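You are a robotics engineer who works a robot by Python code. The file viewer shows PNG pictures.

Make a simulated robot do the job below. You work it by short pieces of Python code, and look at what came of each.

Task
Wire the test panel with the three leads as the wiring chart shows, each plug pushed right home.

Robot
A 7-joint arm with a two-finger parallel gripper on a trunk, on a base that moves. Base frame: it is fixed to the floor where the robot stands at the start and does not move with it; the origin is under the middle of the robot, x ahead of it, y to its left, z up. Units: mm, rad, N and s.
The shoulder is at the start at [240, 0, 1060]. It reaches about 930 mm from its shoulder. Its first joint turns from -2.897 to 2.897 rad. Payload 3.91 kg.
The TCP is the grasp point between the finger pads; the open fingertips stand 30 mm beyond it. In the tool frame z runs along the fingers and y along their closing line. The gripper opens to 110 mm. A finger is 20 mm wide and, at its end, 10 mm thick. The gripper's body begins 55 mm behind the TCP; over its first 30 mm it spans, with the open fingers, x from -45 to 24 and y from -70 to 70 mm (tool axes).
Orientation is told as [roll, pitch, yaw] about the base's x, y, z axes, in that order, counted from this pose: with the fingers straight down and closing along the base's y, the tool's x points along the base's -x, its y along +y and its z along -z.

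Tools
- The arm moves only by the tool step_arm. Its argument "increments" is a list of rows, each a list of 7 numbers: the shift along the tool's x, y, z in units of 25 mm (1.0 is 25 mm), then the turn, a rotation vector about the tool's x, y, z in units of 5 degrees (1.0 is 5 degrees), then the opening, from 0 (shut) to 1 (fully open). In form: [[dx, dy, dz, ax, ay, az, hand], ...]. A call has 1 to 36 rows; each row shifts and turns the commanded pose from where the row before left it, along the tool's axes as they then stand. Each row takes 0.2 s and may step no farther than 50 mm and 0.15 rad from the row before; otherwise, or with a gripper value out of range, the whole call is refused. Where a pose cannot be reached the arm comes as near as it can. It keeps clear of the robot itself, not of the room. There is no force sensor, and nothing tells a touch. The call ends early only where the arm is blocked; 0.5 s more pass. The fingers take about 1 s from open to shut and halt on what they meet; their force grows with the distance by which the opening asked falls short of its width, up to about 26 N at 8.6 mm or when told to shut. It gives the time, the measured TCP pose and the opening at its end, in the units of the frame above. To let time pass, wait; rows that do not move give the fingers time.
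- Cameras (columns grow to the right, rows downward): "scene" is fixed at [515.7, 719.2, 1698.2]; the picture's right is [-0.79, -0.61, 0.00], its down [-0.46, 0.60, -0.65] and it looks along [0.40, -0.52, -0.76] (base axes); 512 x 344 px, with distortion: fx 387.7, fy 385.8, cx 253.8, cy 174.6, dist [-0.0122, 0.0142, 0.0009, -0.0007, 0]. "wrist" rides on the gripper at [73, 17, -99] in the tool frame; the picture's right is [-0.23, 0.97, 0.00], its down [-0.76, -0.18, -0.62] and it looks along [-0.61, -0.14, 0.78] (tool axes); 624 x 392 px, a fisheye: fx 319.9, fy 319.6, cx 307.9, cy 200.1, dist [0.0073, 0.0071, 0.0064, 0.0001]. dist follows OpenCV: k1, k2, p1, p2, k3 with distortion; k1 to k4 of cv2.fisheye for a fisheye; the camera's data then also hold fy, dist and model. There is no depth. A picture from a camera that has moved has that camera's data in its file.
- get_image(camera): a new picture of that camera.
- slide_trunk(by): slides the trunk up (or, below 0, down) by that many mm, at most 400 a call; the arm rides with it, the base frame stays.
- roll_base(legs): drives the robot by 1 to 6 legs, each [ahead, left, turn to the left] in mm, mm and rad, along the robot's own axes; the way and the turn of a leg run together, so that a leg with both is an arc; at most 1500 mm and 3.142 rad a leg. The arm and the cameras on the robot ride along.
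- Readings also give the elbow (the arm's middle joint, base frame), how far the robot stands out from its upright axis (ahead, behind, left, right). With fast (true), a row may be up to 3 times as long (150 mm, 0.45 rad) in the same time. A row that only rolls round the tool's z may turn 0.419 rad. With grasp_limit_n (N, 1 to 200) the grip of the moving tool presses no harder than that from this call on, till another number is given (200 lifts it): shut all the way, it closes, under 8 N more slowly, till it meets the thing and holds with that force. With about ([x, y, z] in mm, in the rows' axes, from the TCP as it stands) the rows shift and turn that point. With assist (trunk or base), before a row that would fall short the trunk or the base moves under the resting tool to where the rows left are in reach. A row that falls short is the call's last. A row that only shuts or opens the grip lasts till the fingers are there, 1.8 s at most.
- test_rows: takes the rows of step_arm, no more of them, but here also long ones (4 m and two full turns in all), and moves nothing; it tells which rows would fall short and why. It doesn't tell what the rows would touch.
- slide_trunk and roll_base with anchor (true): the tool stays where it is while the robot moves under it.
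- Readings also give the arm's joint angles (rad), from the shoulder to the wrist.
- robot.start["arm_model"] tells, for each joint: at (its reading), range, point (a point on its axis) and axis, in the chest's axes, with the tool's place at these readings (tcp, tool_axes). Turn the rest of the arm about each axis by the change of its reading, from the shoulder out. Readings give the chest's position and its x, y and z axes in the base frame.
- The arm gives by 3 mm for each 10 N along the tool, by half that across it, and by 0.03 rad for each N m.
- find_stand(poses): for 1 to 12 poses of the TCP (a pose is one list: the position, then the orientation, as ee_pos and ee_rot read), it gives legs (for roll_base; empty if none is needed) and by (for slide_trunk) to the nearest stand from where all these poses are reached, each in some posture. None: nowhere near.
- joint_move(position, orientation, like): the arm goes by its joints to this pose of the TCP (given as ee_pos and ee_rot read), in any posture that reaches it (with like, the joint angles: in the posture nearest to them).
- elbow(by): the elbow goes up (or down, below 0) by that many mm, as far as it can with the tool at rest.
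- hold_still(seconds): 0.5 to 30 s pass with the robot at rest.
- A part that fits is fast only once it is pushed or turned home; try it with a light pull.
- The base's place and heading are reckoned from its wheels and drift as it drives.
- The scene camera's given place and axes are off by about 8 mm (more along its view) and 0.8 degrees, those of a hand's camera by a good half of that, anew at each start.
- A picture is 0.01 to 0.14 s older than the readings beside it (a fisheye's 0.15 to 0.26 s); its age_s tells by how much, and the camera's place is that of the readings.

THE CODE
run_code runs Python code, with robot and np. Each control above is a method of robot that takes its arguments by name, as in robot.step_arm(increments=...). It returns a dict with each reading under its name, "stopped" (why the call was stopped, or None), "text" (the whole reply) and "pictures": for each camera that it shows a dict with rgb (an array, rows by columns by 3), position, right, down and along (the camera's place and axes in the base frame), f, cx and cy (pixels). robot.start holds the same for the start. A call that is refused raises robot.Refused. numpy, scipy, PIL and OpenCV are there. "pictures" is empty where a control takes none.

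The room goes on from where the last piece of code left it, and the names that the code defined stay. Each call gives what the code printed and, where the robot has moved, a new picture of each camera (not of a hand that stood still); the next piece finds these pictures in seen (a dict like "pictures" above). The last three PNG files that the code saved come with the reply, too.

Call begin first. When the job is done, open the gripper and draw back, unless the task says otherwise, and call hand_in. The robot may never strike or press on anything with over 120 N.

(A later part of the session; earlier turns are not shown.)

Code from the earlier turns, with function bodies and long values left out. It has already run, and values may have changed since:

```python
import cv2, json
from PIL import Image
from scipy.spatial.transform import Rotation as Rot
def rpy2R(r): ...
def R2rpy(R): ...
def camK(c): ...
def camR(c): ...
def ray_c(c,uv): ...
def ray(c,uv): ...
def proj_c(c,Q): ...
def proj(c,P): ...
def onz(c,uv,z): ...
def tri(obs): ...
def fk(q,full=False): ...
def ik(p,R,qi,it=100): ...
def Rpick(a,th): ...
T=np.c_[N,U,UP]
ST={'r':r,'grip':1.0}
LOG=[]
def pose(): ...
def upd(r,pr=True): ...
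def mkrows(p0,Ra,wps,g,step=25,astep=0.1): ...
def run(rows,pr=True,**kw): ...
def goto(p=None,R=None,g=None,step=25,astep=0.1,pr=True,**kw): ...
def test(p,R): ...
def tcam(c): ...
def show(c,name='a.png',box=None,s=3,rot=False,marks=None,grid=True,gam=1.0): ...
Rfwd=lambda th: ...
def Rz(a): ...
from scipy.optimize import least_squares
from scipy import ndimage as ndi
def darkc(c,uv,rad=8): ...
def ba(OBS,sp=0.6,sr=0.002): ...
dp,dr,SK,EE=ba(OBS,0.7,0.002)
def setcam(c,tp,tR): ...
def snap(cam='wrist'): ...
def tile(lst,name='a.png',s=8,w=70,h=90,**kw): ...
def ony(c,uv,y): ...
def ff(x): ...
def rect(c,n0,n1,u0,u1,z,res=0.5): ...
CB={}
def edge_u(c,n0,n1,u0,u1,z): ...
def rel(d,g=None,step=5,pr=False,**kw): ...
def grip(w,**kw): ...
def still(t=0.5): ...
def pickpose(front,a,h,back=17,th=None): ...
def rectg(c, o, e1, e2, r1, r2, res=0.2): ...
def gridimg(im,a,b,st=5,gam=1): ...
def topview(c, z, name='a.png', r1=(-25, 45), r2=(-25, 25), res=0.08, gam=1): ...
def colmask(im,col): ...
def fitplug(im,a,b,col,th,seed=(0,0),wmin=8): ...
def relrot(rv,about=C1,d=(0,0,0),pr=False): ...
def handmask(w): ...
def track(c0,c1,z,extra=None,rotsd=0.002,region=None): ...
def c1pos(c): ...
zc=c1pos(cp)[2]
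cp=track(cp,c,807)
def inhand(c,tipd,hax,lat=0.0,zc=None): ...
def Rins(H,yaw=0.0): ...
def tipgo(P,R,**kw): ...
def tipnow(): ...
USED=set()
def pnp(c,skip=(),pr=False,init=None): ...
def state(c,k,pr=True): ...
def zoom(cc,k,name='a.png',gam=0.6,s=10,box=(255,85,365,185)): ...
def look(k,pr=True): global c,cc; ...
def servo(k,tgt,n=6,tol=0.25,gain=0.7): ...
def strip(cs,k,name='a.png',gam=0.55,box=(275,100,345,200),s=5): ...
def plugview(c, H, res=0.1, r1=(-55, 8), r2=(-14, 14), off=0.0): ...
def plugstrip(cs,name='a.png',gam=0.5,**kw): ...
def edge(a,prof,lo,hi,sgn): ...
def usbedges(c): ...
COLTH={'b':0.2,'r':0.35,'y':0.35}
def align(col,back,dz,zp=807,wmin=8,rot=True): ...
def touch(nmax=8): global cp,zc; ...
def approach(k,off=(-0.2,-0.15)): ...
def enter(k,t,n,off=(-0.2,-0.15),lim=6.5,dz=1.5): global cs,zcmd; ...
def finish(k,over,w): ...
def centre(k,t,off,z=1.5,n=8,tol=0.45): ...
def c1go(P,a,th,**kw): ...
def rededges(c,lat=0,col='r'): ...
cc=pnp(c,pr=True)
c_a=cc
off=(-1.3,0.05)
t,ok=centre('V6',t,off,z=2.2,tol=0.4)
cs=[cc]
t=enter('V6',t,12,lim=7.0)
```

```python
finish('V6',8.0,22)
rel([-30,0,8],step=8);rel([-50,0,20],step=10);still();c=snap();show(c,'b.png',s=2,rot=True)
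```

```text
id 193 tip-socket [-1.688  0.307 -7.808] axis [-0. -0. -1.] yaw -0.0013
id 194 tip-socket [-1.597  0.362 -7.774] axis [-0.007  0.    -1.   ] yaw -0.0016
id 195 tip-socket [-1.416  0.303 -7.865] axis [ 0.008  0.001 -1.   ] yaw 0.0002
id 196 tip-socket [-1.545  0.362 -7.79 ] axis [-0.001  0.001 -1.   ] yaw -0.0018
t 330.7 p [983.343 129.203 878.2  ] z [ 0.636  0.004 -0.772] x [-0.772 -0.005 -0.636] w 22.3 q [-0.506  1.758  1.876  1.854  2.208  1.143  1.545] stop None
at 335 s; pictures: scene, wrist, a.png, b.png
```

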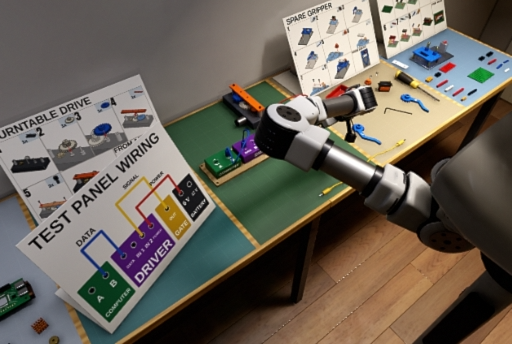

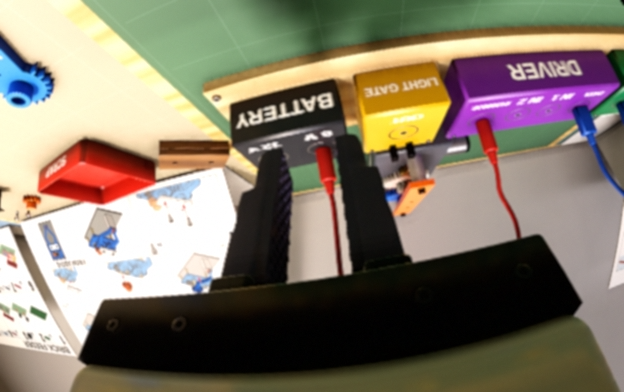

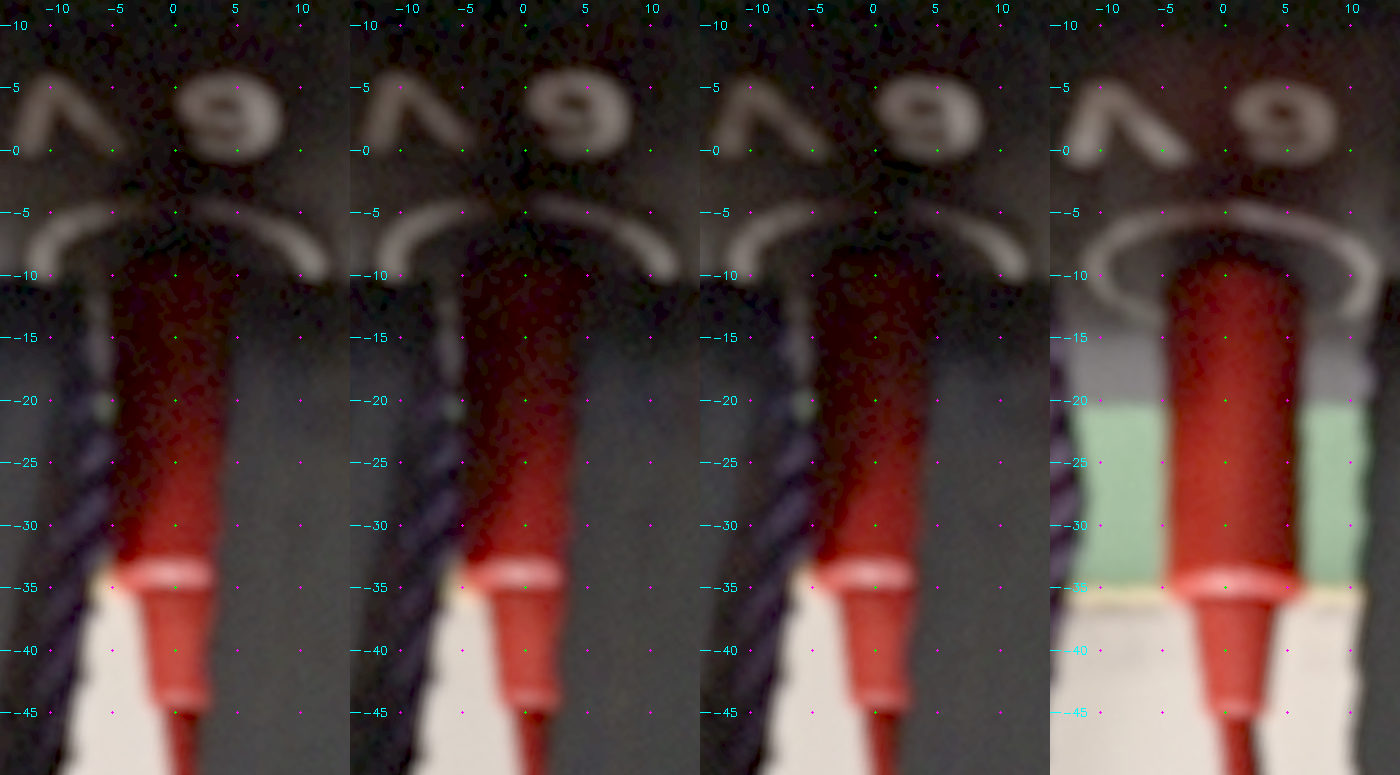

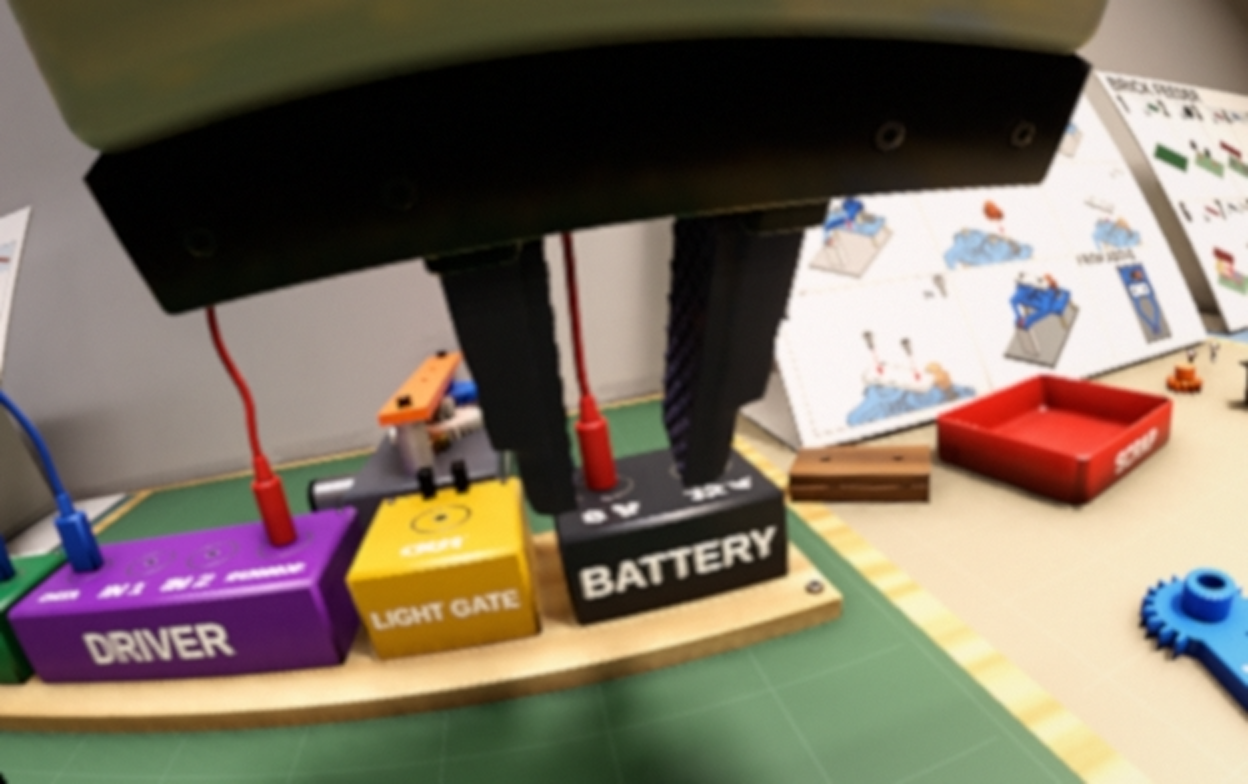

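```python
SKA=np.array(list(SK.values()));zf=np.polyfit(SKA[:,1],SKA[:,2],1);print(zf,SKA[:,2]-np.polyval(zf,SKA[:,1]))
def ortho(c,n0,n1,u0,u1,res=0.2):
    nn,uu=np.meshgrid(np.arange(n1,n0,-res),np.arange(u1,u0,-res),indexing='ij')
    uv=proj(c,np.c_[nn.ravel(),uu.ravel(),np.polyval(zf,uu.ravel())]).astype(np.float32)
    return cv2.remap(c['rgb'],uv[:,0].reshape(nn.shape),uv[:,1].reshape(nn.shape),cv2.INTER_CUBIC)
o=np.vstack([ortho(CB[i],960,1030,60,490,0.33) for i in (0,2,5,7,8)])
for u in range(80,490,20): cv2.putText(o,str(u),(int((490-u)/0.33)-10,10),0,0.35,(0,255,255),1)
for n in range(970,1030,10): cv2.putText(o,str(n),(0,int((1030-n)/0.33)+4),0,0.35,(0,255,255),1)
Image.fromarray(o).save('a.png')
```

```text
[  0.002 843.708] [ 0.155  0.035 -0.079 -0.039 -0.065 -0.039 -0.134  0.162  0.004]
at 335 s; pictures: a.png
```

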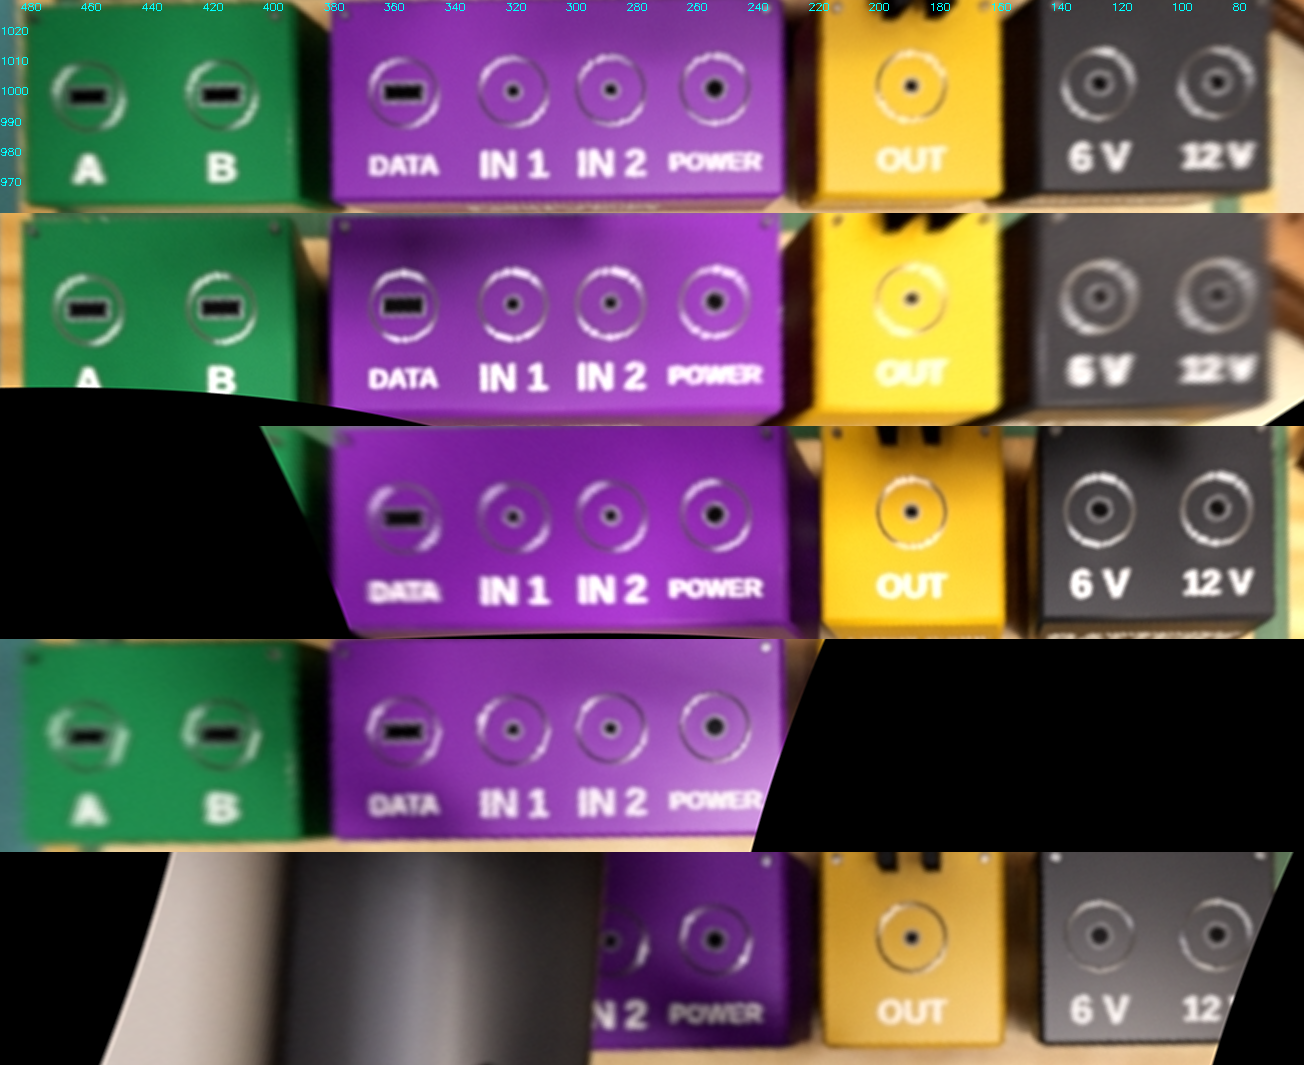

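```python
LB={}
def white(im): return ndi.gaussian_filter(im.astype(np.float32).min(2),1)
for k in SK:
    cen=SK[k]+[-24,0,0];cen[2]=np.polyval(zf,cen[1]);ref=CB[5 if k in('OUT','V6','V12') else 0]
    LB[k]=(cen,ndi.gaussian_filter(white(ortho(ref,cen[0]-7,cen[0]+7,cen[1]-17,cen[1]+17,0.25)),(3,1)))
def labels(c):
    out=[]
    for k,(cen,ref) in LB.items():
        uv=proj(c,cen+np.array([[0,-18,0],[0,18,0],[-8,0,0]]))
        if uv[:,0].min()<3 or uv[:,0].max()>620 or uv[:,1].min()<3: continue
        im=white(ortho(c,cen[0]-10,cen[0]+10,cen[1]-20,cen[1]+20,0.25))
        m=cv2.matchTemplate(im,ref,cv2.TM_CCOEFF_NORMED);iy,ix=np.unravel_index(m.argmax(),m.shape)
        if m.max()<0.8 or min(iy,ix)==0 or iy==m.shape[0]-1 or ix==m.shape[1]-1: continue
        f=lambda a,b,d:0.5*(a-d)/(a-2*b+d)
        y=iy+f(*m[iy-1:iy+2,ix]);x=ix+f(*m[iy,ix-1:ix+2])
        out.append(('L'+k,cen,proj(c,cen+[3-0.25*y,3-0.25*x,0])))
    return out
pnp0=pnp
def pnp(c,skip=(),pr=False):
    tp0,tR0=c['tp'],c['tR'];c1=pnp0(c,skip)
    ob=[(k,SK[k],proj(c1,SK[k])-np.array(e)) for k,e in c1['fit'].items()]+labels(c1)
    P=np.array([o[1] for o in ob]);Q=np.array([o[2] for o in ob]);c2=dict(c1)
    def f(x):
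        setcam(c2,tp0+x[:3],Rot.from_rotvec(x[3:]).as_matrix()@tR0)
        return np.r_[((proj(c2,P)-Q)/0.15).ravel(),x[3:]/0.004,x[:3]/4]
    s=least_squares(f,c1['corr']/[1,1,1,1000,1000,1000],x_scale=[1,1,1,.01,.01,.01],loss='soft_l1');f(s.x)
    c2['fit']=dict(zip([o[0] for o in ob],np.round(s.fun[:-6].reshape(-1,2)*.15,2).tolist()));c2['corr']=s.x*[1,1,1,1000,1000,1000]
    if pr: print(c2['fit'],c2['corr'])
    return c2
U_=set(USED)
for i,k,us in [(193,'V6',{'A','B','DATA','POW','V6'}),(195,'V6',{'A','B','DATA','POW','V6'}),(135,'POW',{'DATA','B','POW'}),(137,'POW',{'DATA','B','POW'}),(51,'DATA',{'DATA'})]:
    USED.clear();USED.update(us)
    state(pnp0(LOG[i]),k);state(pnp(LOG[i],pr=True),k)
USED.clear();USED.update(U_);print(USED)
```

```text
id 193 tip-socket [-1.688  0.307 -7.808] axis [-0. -0. -1.] yaw -0.0013
{'IN2': [0.06, -0.14], 'OUT': [-0.02, -0.07], 'V12': [-0.09, 0.11], 'LOUT': [-0.02, 0.02], 'LPOW': [-0.0, 0.24], 'LV12': [0.09, -0.09]} [-0.75  -2.583 -1.194  1.513  1.986  1.567]
id 193 tip-socket [-1.601  0.336 -7.865] axis [-0.002  0.001 -1.   ] yaw -0.0013
id 195 tip-socket [-1.416  0.303 -7.865] axis [ 0.008  0.001 -1.   ] yaw 0.0002
{'IN2': [0.08, -0.11], 'OUT': [-0.1, -0.06], 'V12': [-0.04, 0.07], 'LOUT': [0.03, -0.02], 'LPOW': [-0.03, 0.27], 'LV12': [0.05, -0.04]} [-0.112 -2.69  -2.195  1.872  2.437  1.398]
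id 195 tip-socket [-1.42   0.347 -7.873] axis [ 0.006  0.001 -1.   ] yaw -0.0005
id 135 tip-socket [ 0.429  0.21  -7.885] axis [-0.016  0.    -1.   ] yaw 0.0088
{'IN1': [0.17, -0.01], 'IN2': [0.17, -0.15], 'OUT': [0.03, -0.01], 'LDATA': [-0.11, 0.03], 'LIN1': [-0.02, 0.16], 'LIN2': [-0.07, -0.04], 'LOUT': [-0.12, -0.0], 'LV12': [0.01, -0.04], 'LV6': [0.0, 0.08]} [ 0.65  -0.61  -0.823  0.826  2.406  0.217]
id 135 tip-socket [ 0.487  0.127 -7.905] axis [-0.018  0.001 -1.   ] yaw 0.0094
id 137 tip-socket [ 0.448  0.201 -7.88 ] axis [-0.008  0.    -1.   ] yaw 0.0077
{'IN1': [0.18, -0.02], 'IN2': [0.18, -0.16], 'OUT': [-0.02, 0.04], 'LDATA': [-0.21, 0.07], 'LIN1': [0.04, 0.08], 'LIN2': [-0.11, -0.06], 'LOUT': [-0.1, 0.04], 'LV12': [0.04, -0.02], 'LV6': [0.01, -0.01]} [ 0.375 -1.296 -0.859  2.59   0.871  2.325]
id 137 tip-socket [ 0.533  0.102 -7.91 ] axis [-0.009  0.002 -1.   ] yaw 0.0099
id 51 tip-socket [-1.258 -0.054 -7.884] axis [-0.031 -0.002 -1.   ] yaw 0.0042
{'A': [0.03, 0.34], 'B': [0.21, 0.08], 'IN1': [0.33, -0.24], 'IN2': [0.37, -0.16], 'OUT': [0.04, -0.07], 'POW': [0.29, -0.1], 'LA': [-0.17, -0.07], 'LB': [-0.07, -0.1], 'LIN1': [-0.19, 0.07], 'LIN2': [-0.1, 0.15], 'LOUT': [-0.31, 0.02], 'LPOW': [-0.11, 0.19]} [ 0.073 -0.88  -1.825  1.846  4.779  0.64 ]
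id 51 tip-socket [-1.471 -0.239 -7.83 ] axis [-0.035 -0.002 -0.999] yaw 0.0059
{'DATA', 'POW', 'B', 'V6'}
at 335 s; pictures: none, as the robot has not moved
```

```python
rel([-50,-10,50],step=15)
P=onz(LOG[11],[(338.7,147.5),(347,190)],807.8);a=P[0]-P[1];print(P,np.degrees(np.arctan2(a[1],a[0])))
p,R=pickpose(P[0],a,25,th=0.88)
ch=T.T@np.array(ST['r']['chest position']);q,e,pts=ik(p-ch,R,[-0.6,1.3,1.5,1.9,1.6,1.0,0.2]);print(q,e,pts[3]+ch,pts[5]+ch)
goto([790,20,950],Rz(0.7)@Rfwd(0),g=30/110)
test(p+[0,0,60],R)
goto(p+[0,0,60],R);goto(p+[0,0,15],R,step=15);goto(p,R);still();c=snap();print(c['id'],p,ST['r']['elbow'])
v=topview(c,807.8);print(v[6],fitplug(*v[:3],'y',0.5))
sc=snap('scene');show(sc,'b.png',box=(200,60,450,240),s=5)
```

```text
[[ 734.801 -110.233  807.8  ]
 [ 734.768  -84.596  807.8  ]] -89.92581938791535
[-0.545  1.066  1.62   2.108  1.992  0.904  0.055] 6.880407180699753e-13 [687.659 435.15  922.261] [735.342  81.758 982.624]
t 338.5 p [790.854  19.345 950.5  ] z [ 0.     0.001 -1.   ] x [-0.759 -0.651 -0.001] w 30.5 q [-0.312  1.733  1.546  1.864  1.408  1.548  0.881] stop None
every row is in reach
t 341.7 p [732.927 -76.203 912.6  ] z [-0.006 -0.771 -0.636] x [ 0.001 -0.636  0.771] w 30.5 q [-0.506  1.292  1.569  2.15   1.854  0.845 -0.066] stop None
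t 342.8 p [736.513 -76.736 865.5  ] z [ 0.003 -0.767 -0.642] x [ 0.001 -0.642  0.767] w 30.5 q [-0.52   1.232  1.66   2.121  1.937  0.799 -0.04 ] stop None
t 343.5 p [735.783 -74.552 852.4  ] z [-0.002 -0.771 -0.636] x [ 0.004 -0.636  0.771] w 30.5 q [-0.532  1.21   1.688  2.112  1.951  0.778 -0.021] stop None
199 [735.607 -76.246 852.011] [803.4, 234.7, 965.0]
25.793651104618448 {'front': array([18.785, -1.213]), 'cen': array([ 3.406, -0.984]), 'ang': np.float64(-0.8546850393082188), 'L': np.float64(31.947475014683935), 'W': np.float64(11.836799999999496)}
at 344 s; pictures: scene, wrist, a.png, b.png
```

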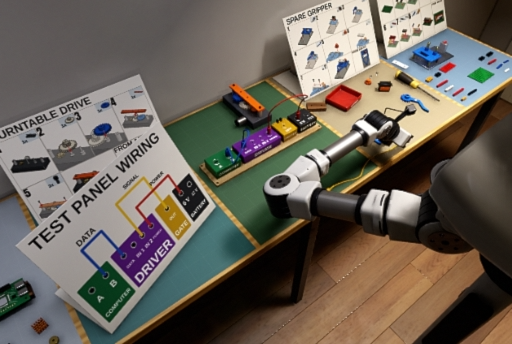

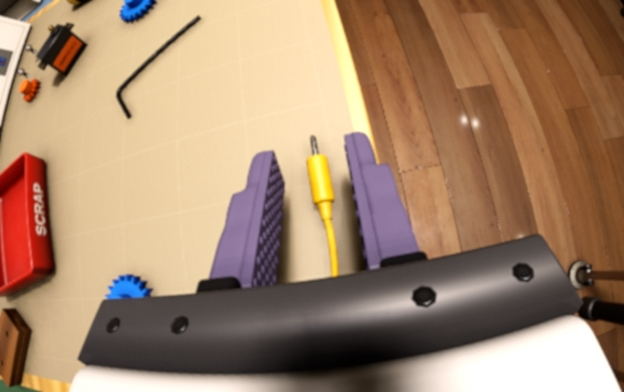

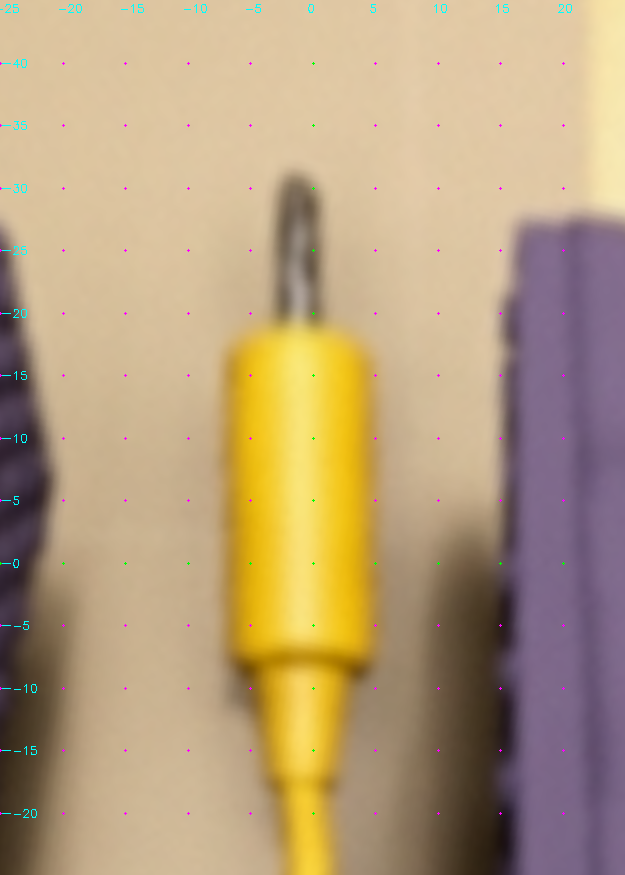

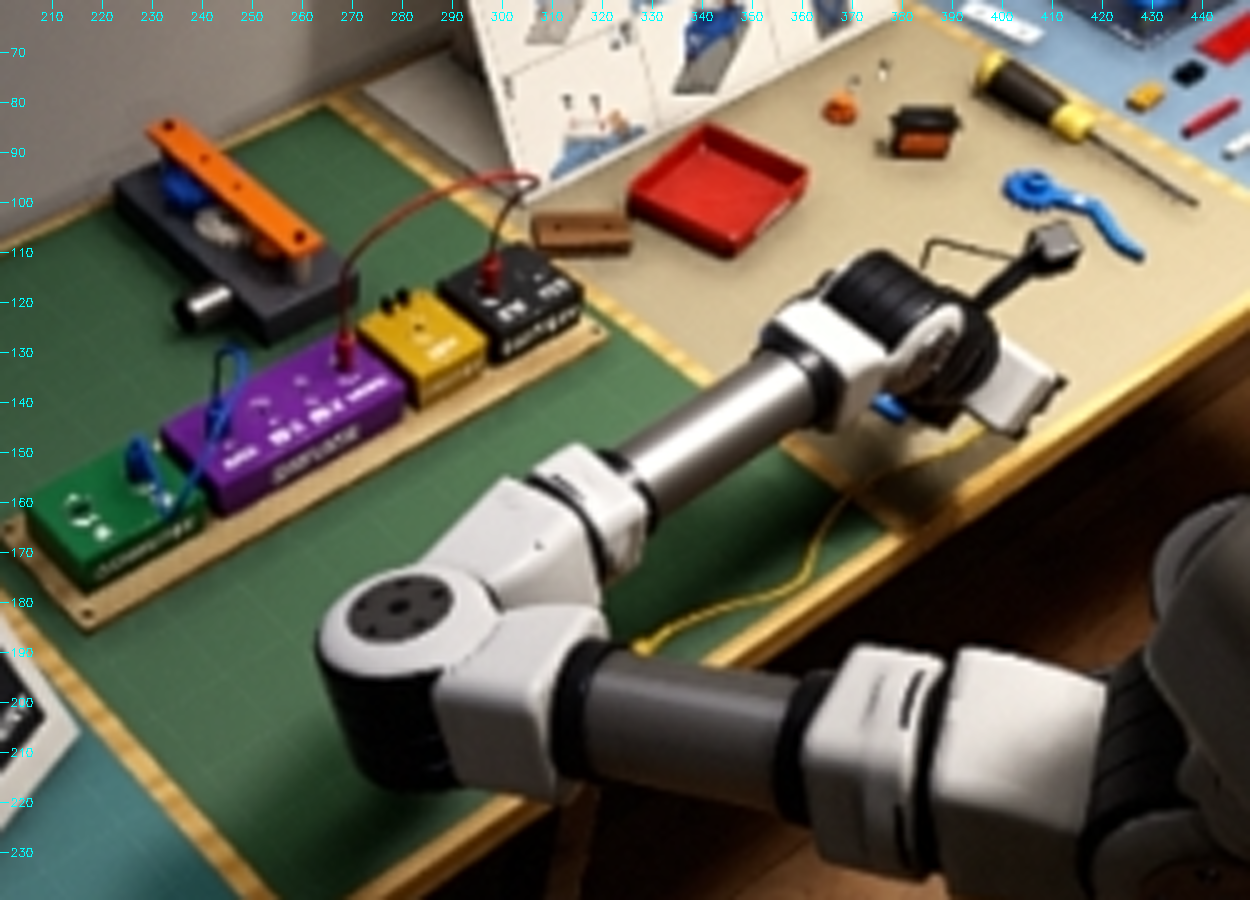

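```python
COLTH['y']=0.5
def touch(nmax=8):
    global cp,zc
    still();cp=snap();z0=c1pos(cp)[2];zcmd=z0;zs=[z0]
    for i in range(nmax):
        rel([0,0,-1.3]);zcmd-=1.3;still();c=snap();cp=track(cp,c,807);z=c1pos(cp)[2];zs.append(z)
        print(' read %.1f vis %.2f lag %.1f'%(c1pos(c)[2],z,z-zcmd),cp['fit'])
        if z-zcmd>1.0 and len(zs)>2 and zs[-3]-z<0.35: break
    zc=z;rel([0,0,z-zcmd-0.5]);still();c=snap();cp=track(cp,c,807);print('eased',c1pos(cp)[2]-zc)
align('y',19.5,lambda h:11-h,zp=807.8)
align('y',19.5,lambda h:4-h,zp=807.8)
touch()
v=topview(cp,zc+5.8);fp=fitplug(*v[:3],'y',0.5);print(fp)
```

```text
h 25.8 {'front': array([18.341, -1.068]), 'cen': array([ 3.175, -0.908]), 'ang': np.float64(-0.6033865143172037), 'L': np.float64(31.582240790385775), 'W': np.float64(11.868799999999494)}
h 11.4 {'front': array([19.244, -0.497]), 'cen': array([ 4.071, -0.461]), 'ang': np.float64(-0.13724104427635592), 'L': np.float64(31.76450787566722), 'W': np.float64(11.758399999999499)}
 read 803.9 vis 804.40 lag 0.2 (15, 0.089)
 read 803.0 vis 801.38 lag -1.5 (16, 0.22)
 read 802.1 vis 799.98 lag -1.6 (18, 0.115)
 read 802.1 vis 800.27 lag -0.0 (20, 0.057)
 read 802.1 vis 800.13 lag 1.1 (18, 0.021)
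eased 0.14312442256755276
{'front': array([19.821,  0.067]), 'cen': array([4.154, 0.255]), 'ang': np.float64(-0.689792532399219), 'L': np.float64(32.66267541779324), 'W': np.float64(11.678399999999503)}
at 353 s; pictures: scene, wrist, a.png
```

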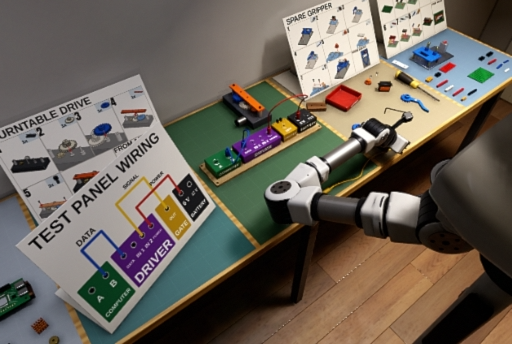

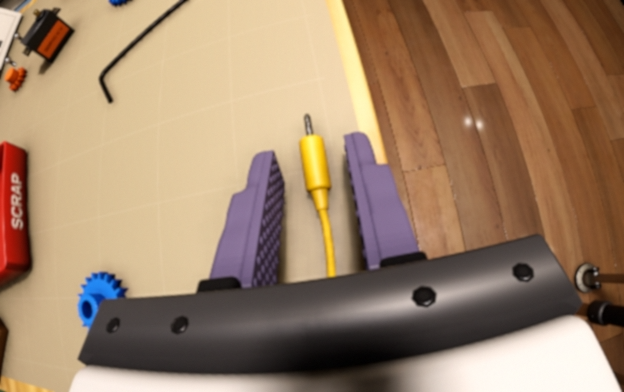

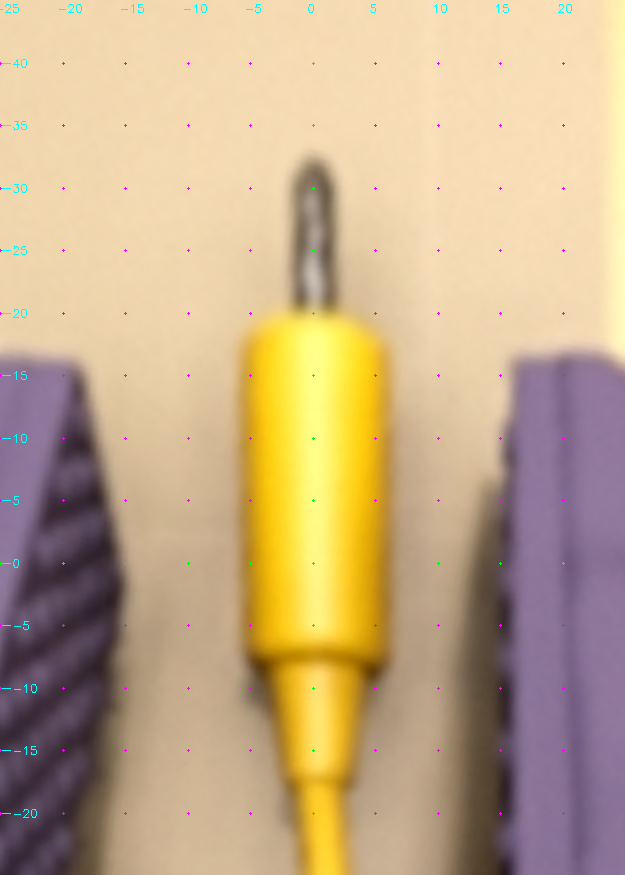

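```python
rel([0,0,1.7]);still();c=snap();c2=track(cp,c,807);print(c1pos(c),c1pos(c2)[2]-zc);cp=c
grip(17);grip(0);still();cg=snap();print(cg['id'],c1pos(cg),cg['w'])
zc=c1pos(cg)[2]
v=topview(cg,zc+5.8,'a.png');fp=fitplug(*v[:3],'y',0.5,wmin=6);print(fp)
rel([0,0,10],step=3);rel([0,0,50],step=10);still();c=snap();print(c['id'],c['w'])
H=inhand(cg,fp['front'][0]+12.2,5.8,0.0,zc);print(H);REF=cg
plugstrip([cp,REF,c],'b.png',res=0.08,off=0,r1=(-58,6))
```

```text
[734.831 -90.989 801.823] 0.29442891794053594
t 354.7 p [735.974 -73.041 826.3  ] z [ 0.005 -0.776 -0.63 ] x [ 0.005 -0.63   0.776] w 17.2 q [-0.552  1.171  1.74   2.089  1.995  0.74   0.007] stop None
t 355.5 p [736.331 -72.835 826.5  ] z [ 0.008 -0.776 -0.63 ] x [ 0.006 -0.63   0.776] w 10.6 q [-0.552  1.169  1.74   2.091  1.997  0.742  0.003] stop None
211 [734.724 -90.224 801.835] 10.6
{'front': array([ 6.548, -1.539]), 'cen': array([-2.079, -1.275]), 'ang': np.float64(-1.7505379153611922), 'L': np.float64(18.117994941637733), 'W': np.float64(8.466399999999638)}
212 10.6
{'tip': array([ 8.02 ,  0.85 , 39.798]), 'a': array([ 0.63 , -0.   ,  0.776]), 'up': array([ 0.776, -0.   , -0.63 ])}
at 359 s; pictures: scene, wrist, a.png, b.png
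```

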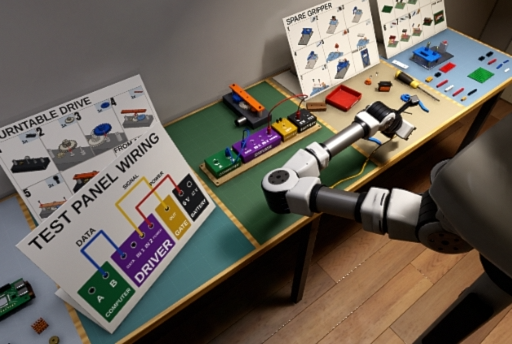

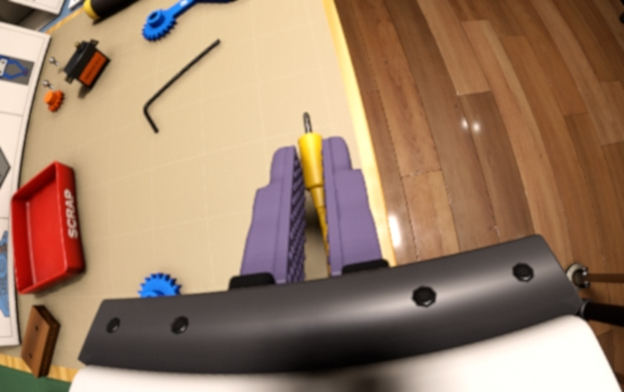

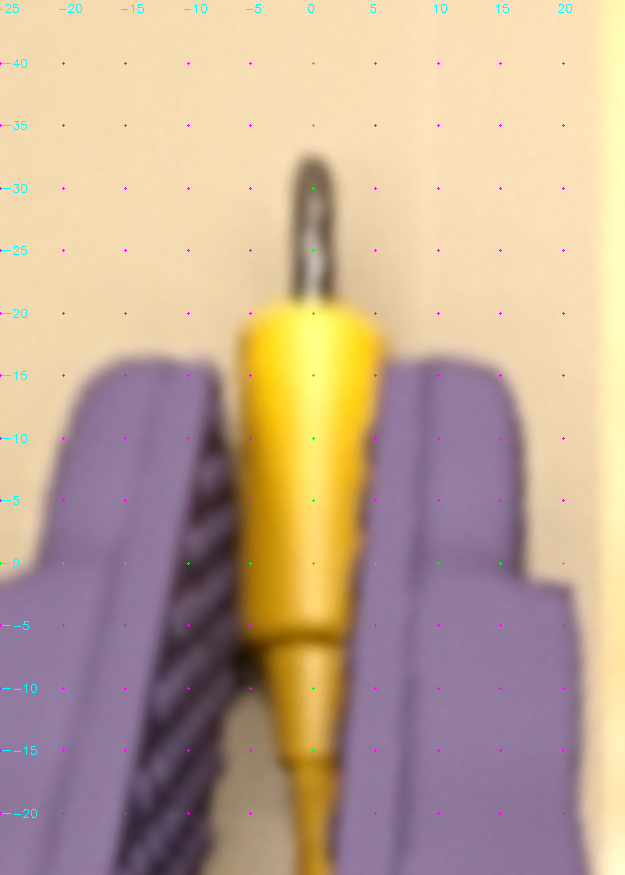

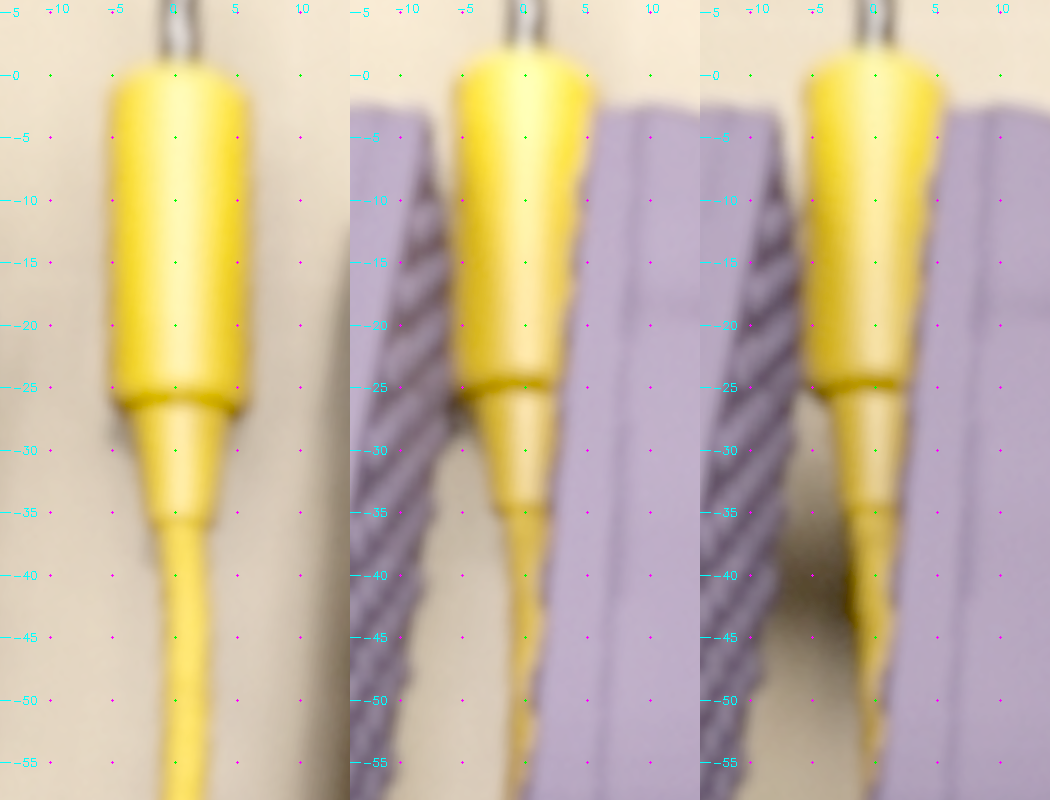

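```python
H=inhand(cg,32.4,5.8,0.0,zc);print(H)
def yedges(c,lat=0):
    im,a,b=plugview(c,H,off=0,res=0.05,r1=(-56,6));f=im.astype(float);m=abs(b-lat)<0.8
    pr=f[:,m].mean(1);lum=pr.mean(1);bg=f[:,(abs(b-lat)>3)&(abs(b-lat)<4.5)].mean((1,2))
    def mn(lo,hi,p):
        s=ndi.gaussian_filter1d(p,6);s=np.where((a>lo)&(a<hi),s,1e9);return round(float(a[s.argmin()]),2)
    return edge(a,abs(lum-bg),-3,3,1),edge(a,pr[:,0]-pr[:,2],-16,-8,1),mn(-42,-36,lum),mn(-51,-46,lum)
for x,lat in [(LOG[209],0.2),(cp,0.3),(REF,0),(c,0)]: print(x['id'],yedges(x,lat))
plugstrip([LOG[209],cp,REF,c],'b.png',res=0.08,off=0,r1=(-58,6))
```

```text
{'tip': array([16.626,  0.85 , 50.396]), 'a': array([ 0.63 , -0.   ,  0.776]), 'up': array([ 0.776, -0.   , -0.63 ])}
209 (-1.06, -12.41, -39.4, -49.45)
210 (-1.0, -12.45, -39.4, -49.5)
211 (-0.04, -11.43, -38.3, -48.6)
212 (-0.06, -11.45, -38.3, -48.5)
at 359 s; pictures: b.png
```

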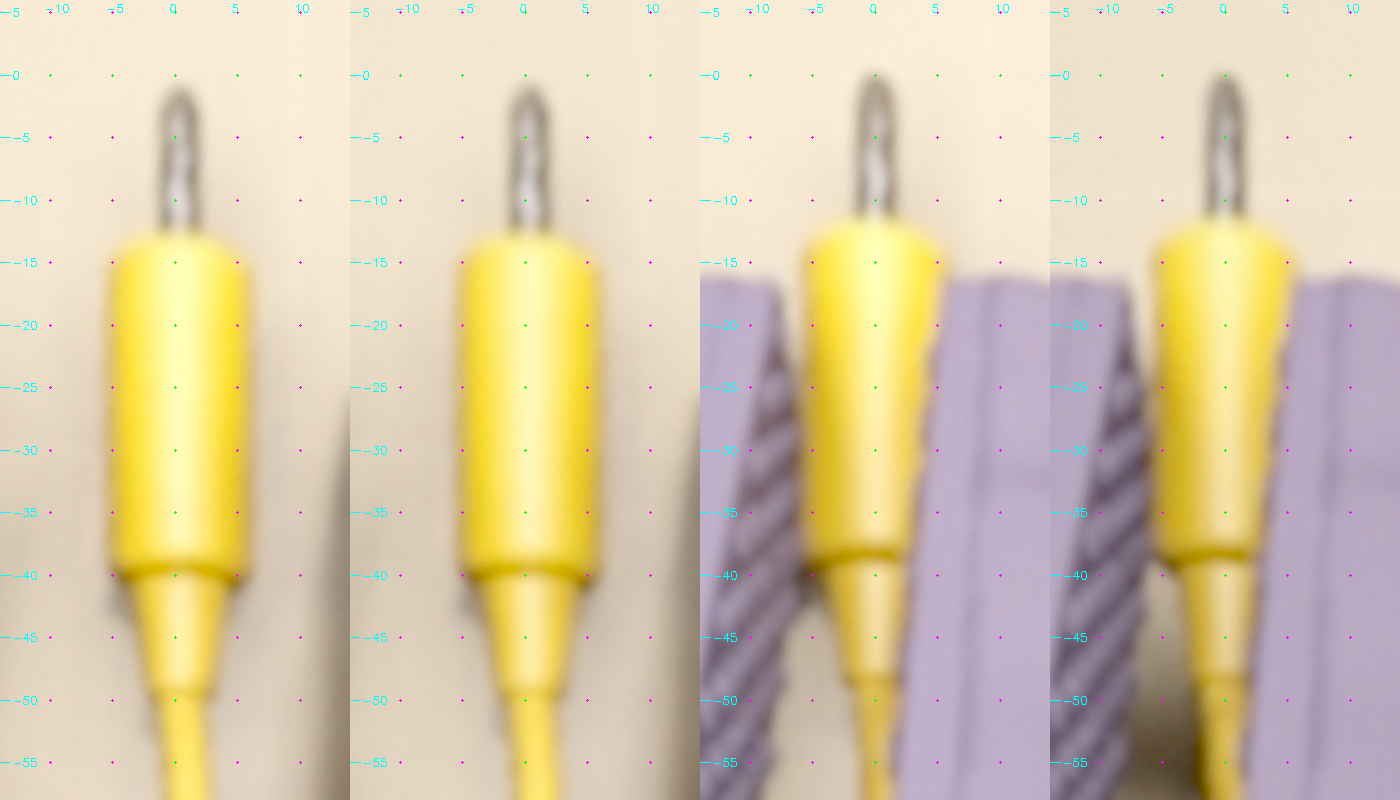

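```python
Ri=Rins(H)
tipgo([830,-75,885],Rpick([0.3,-1],0.6),step=12,astep=0.07)
tipgo([900,30,890],Rz(1.3)@Rfwd(0.0),step=12,astep=0.07)
sc=snap('scene');show(sc,'b.png',box=(200,60,450,240),s=5)
tipgo([930,160,885],Ri,step=12,astep=0.07);still();c=snap();show(c,'a.png',s=2,rot=True)
```

```text
t 361.2 p [817.746 -34.949 917.9  ] z [ 0.168 -0.537 -0.826] x [ 0.238 -0.791  0.563] w 10.6 q [-0.468  1.452  1.515  2.009  1.82   1.098 -0.288] stop None
t 364.0 p [904.954  46.622 940.6  ] z [-0.005  0.005 -1.   ] x [-0.268 -0.963 -0.003] w 10.6 q [-0.297  1.682  1.562  1.524  1.456  1.59   0.616] stop None
t 369.0 p [911.66  160.471 933.1  ] z [ 0.631  0.008 -0.776] x [-0.776 -0.009 -0.631] w 10.6 q [-0.675  1.883  1.756  2.136  2.121  1.229  1.484] stop None
at 370 s; pictures: scene, wrist, b.png, a.png
```

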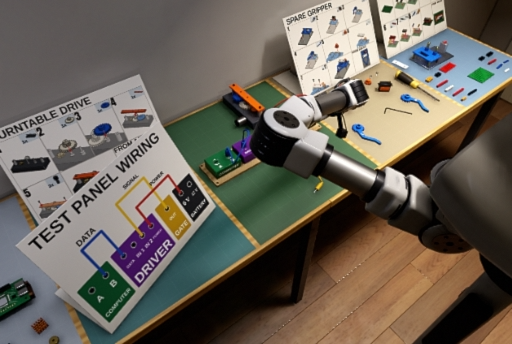

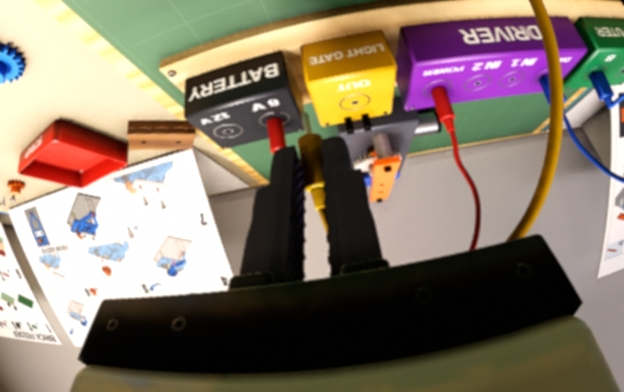

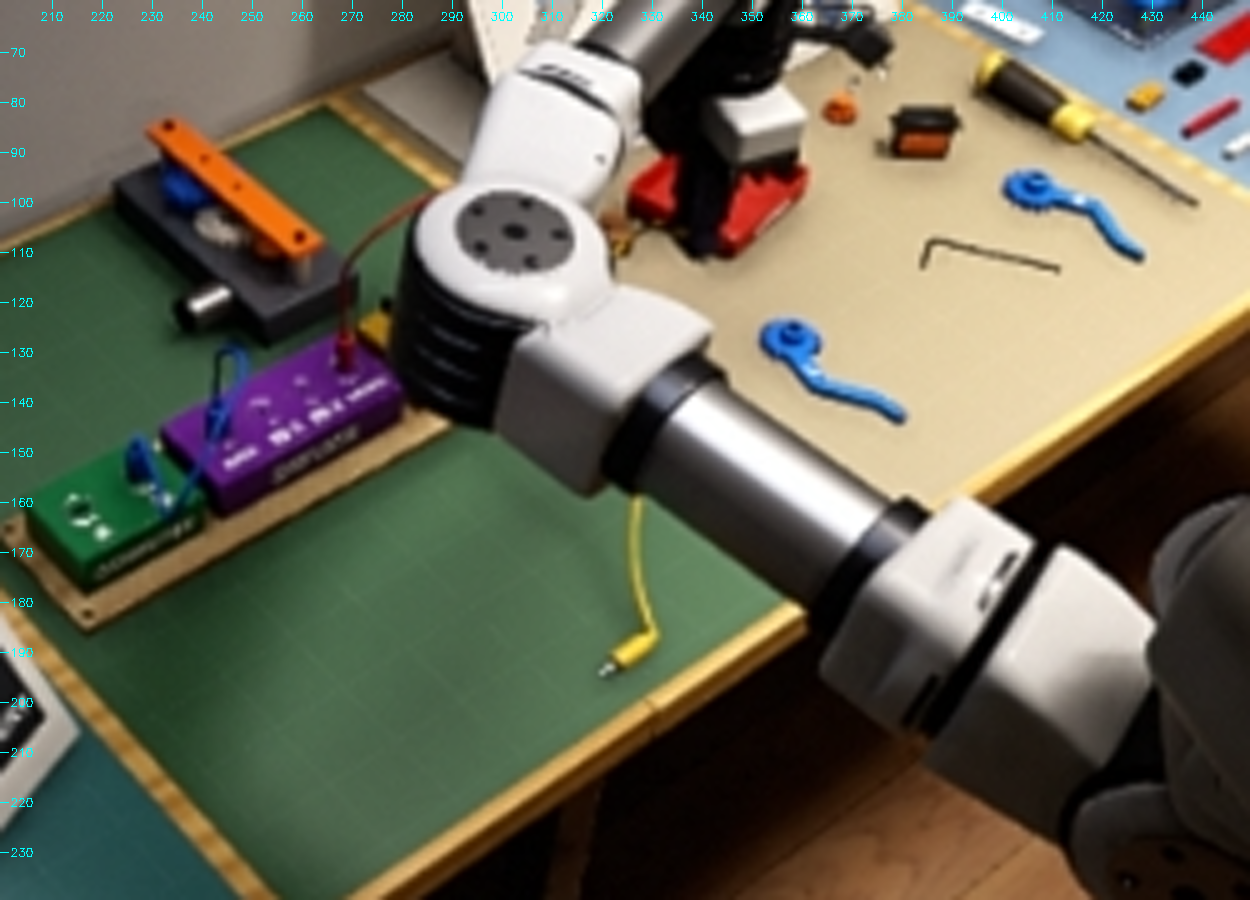

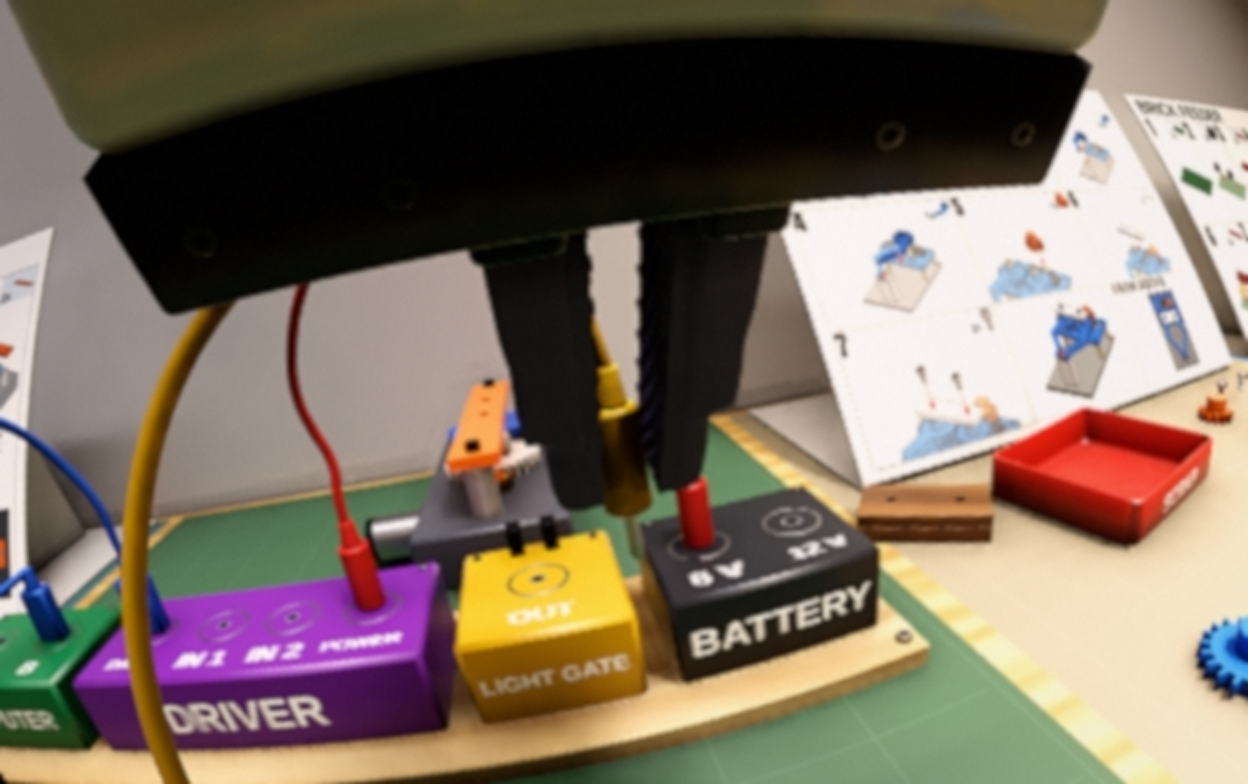

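```python
tipgo([950,190,868],Ri,step=10)
tipgo(SK['OUT']+[0,0,18],Ri,step=8);still();c=snap();cc=pnp(c,pr=True);t,a,yaw=state(cc,'OUT')
show(cc,'a.png',s=2,marks=proj(cc,np.array(list(SK.values()))))
rel(np.array([0,0,9])-t);still();c=snap();cc=pnp(c,pr=True);t,a,yaw=state(cc,'OUT');state(pnp(c,skip=('OUT',),pr=True),'OUT')
plugstrip([REF,c],'b.png',res=0.08,off=0,r1=(-56,16));print(yedges(c))
```

```text
t 370.7 p [931.2  188.85 916.5 ] z [ 0.631  0.007 -0.776] x [-0.776 -0.009 -0.631] w 10.6 q [-0.728  1.859  1.798  2.103  2.159  1.161  1.536] stop None
t 372.5 p [983.685 189.01  913.1  ] z [ 0.631  0.008 -0.776] x [-0.776 -0.008 -0.631] w 10.6 q [-0.668  1.833  1.822  1.927  2.128  1.096  1.642] stop None
{'IN1': [0.11, -0.1], 'IN2': [0.1, -0.05], 'OUT': [-0.2, -0.04], 'V12': [0.19, 0.09], 'LDATA': [-0.19, 0.04], 'LIN2': [0.05, 0.17], 'LOUT': [-0.06, -0.25], 'LPOW': [0.0, 0.11], 'LV12': [0.01, 0.01], 'LV6': [-0.04, -0.02]} [-0.287 -2.485 -1.385  1.291  1.232  2.934]
id 215 tip-socket [-0.037 -2.256 18.552] axis [-0.001  0.002 -1.   ] yaw 0.0001
{'IN1': [-0.03, -0.19], 'IN2': [0.11, -0.01], 'OUT': [-0.19, -0.02], 'V12': [0.51, 0.16], 'LIN2': [-0.03, 0.21], 'LOUT': [-0.0, -0.21], 'LPOW': [0.04, 0.16], 'LV12': [-0.03, -0.03], 'LV6': [-0.05, -0.04]} [-0.038 -2.645 -0.649  1.524  1.181  2.709]
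id 216 tip-socket [-0.024 -0.623  9.628] axis [-0.002 -0.002 -1.   ] yaw 0.0057
{'IN1': [-0.04, -0.18], 'IN2': [0.09, -0.02], 'V12': [0.46, 0.12], 'LIN2': [-0.02, 0.22], 'LOUT': [-0.06, -0.21], 'LPOW': [0.02, 0.16], 'LV12': [-0.03, -0.02], 'LV6': [-0.11, -0.06]} [-0.044 -2.618 -0.65   1.409  0.795  2.762]
id 216 tip-socket [-0.011 -0.601  9.634] axis [-0.002 -0.002 -1.   ] yaw 0.0058
(0.09, -12.67, -36.05, -49.95)
at 374 s; pictures: scene, wrist, a.png, b.png
```

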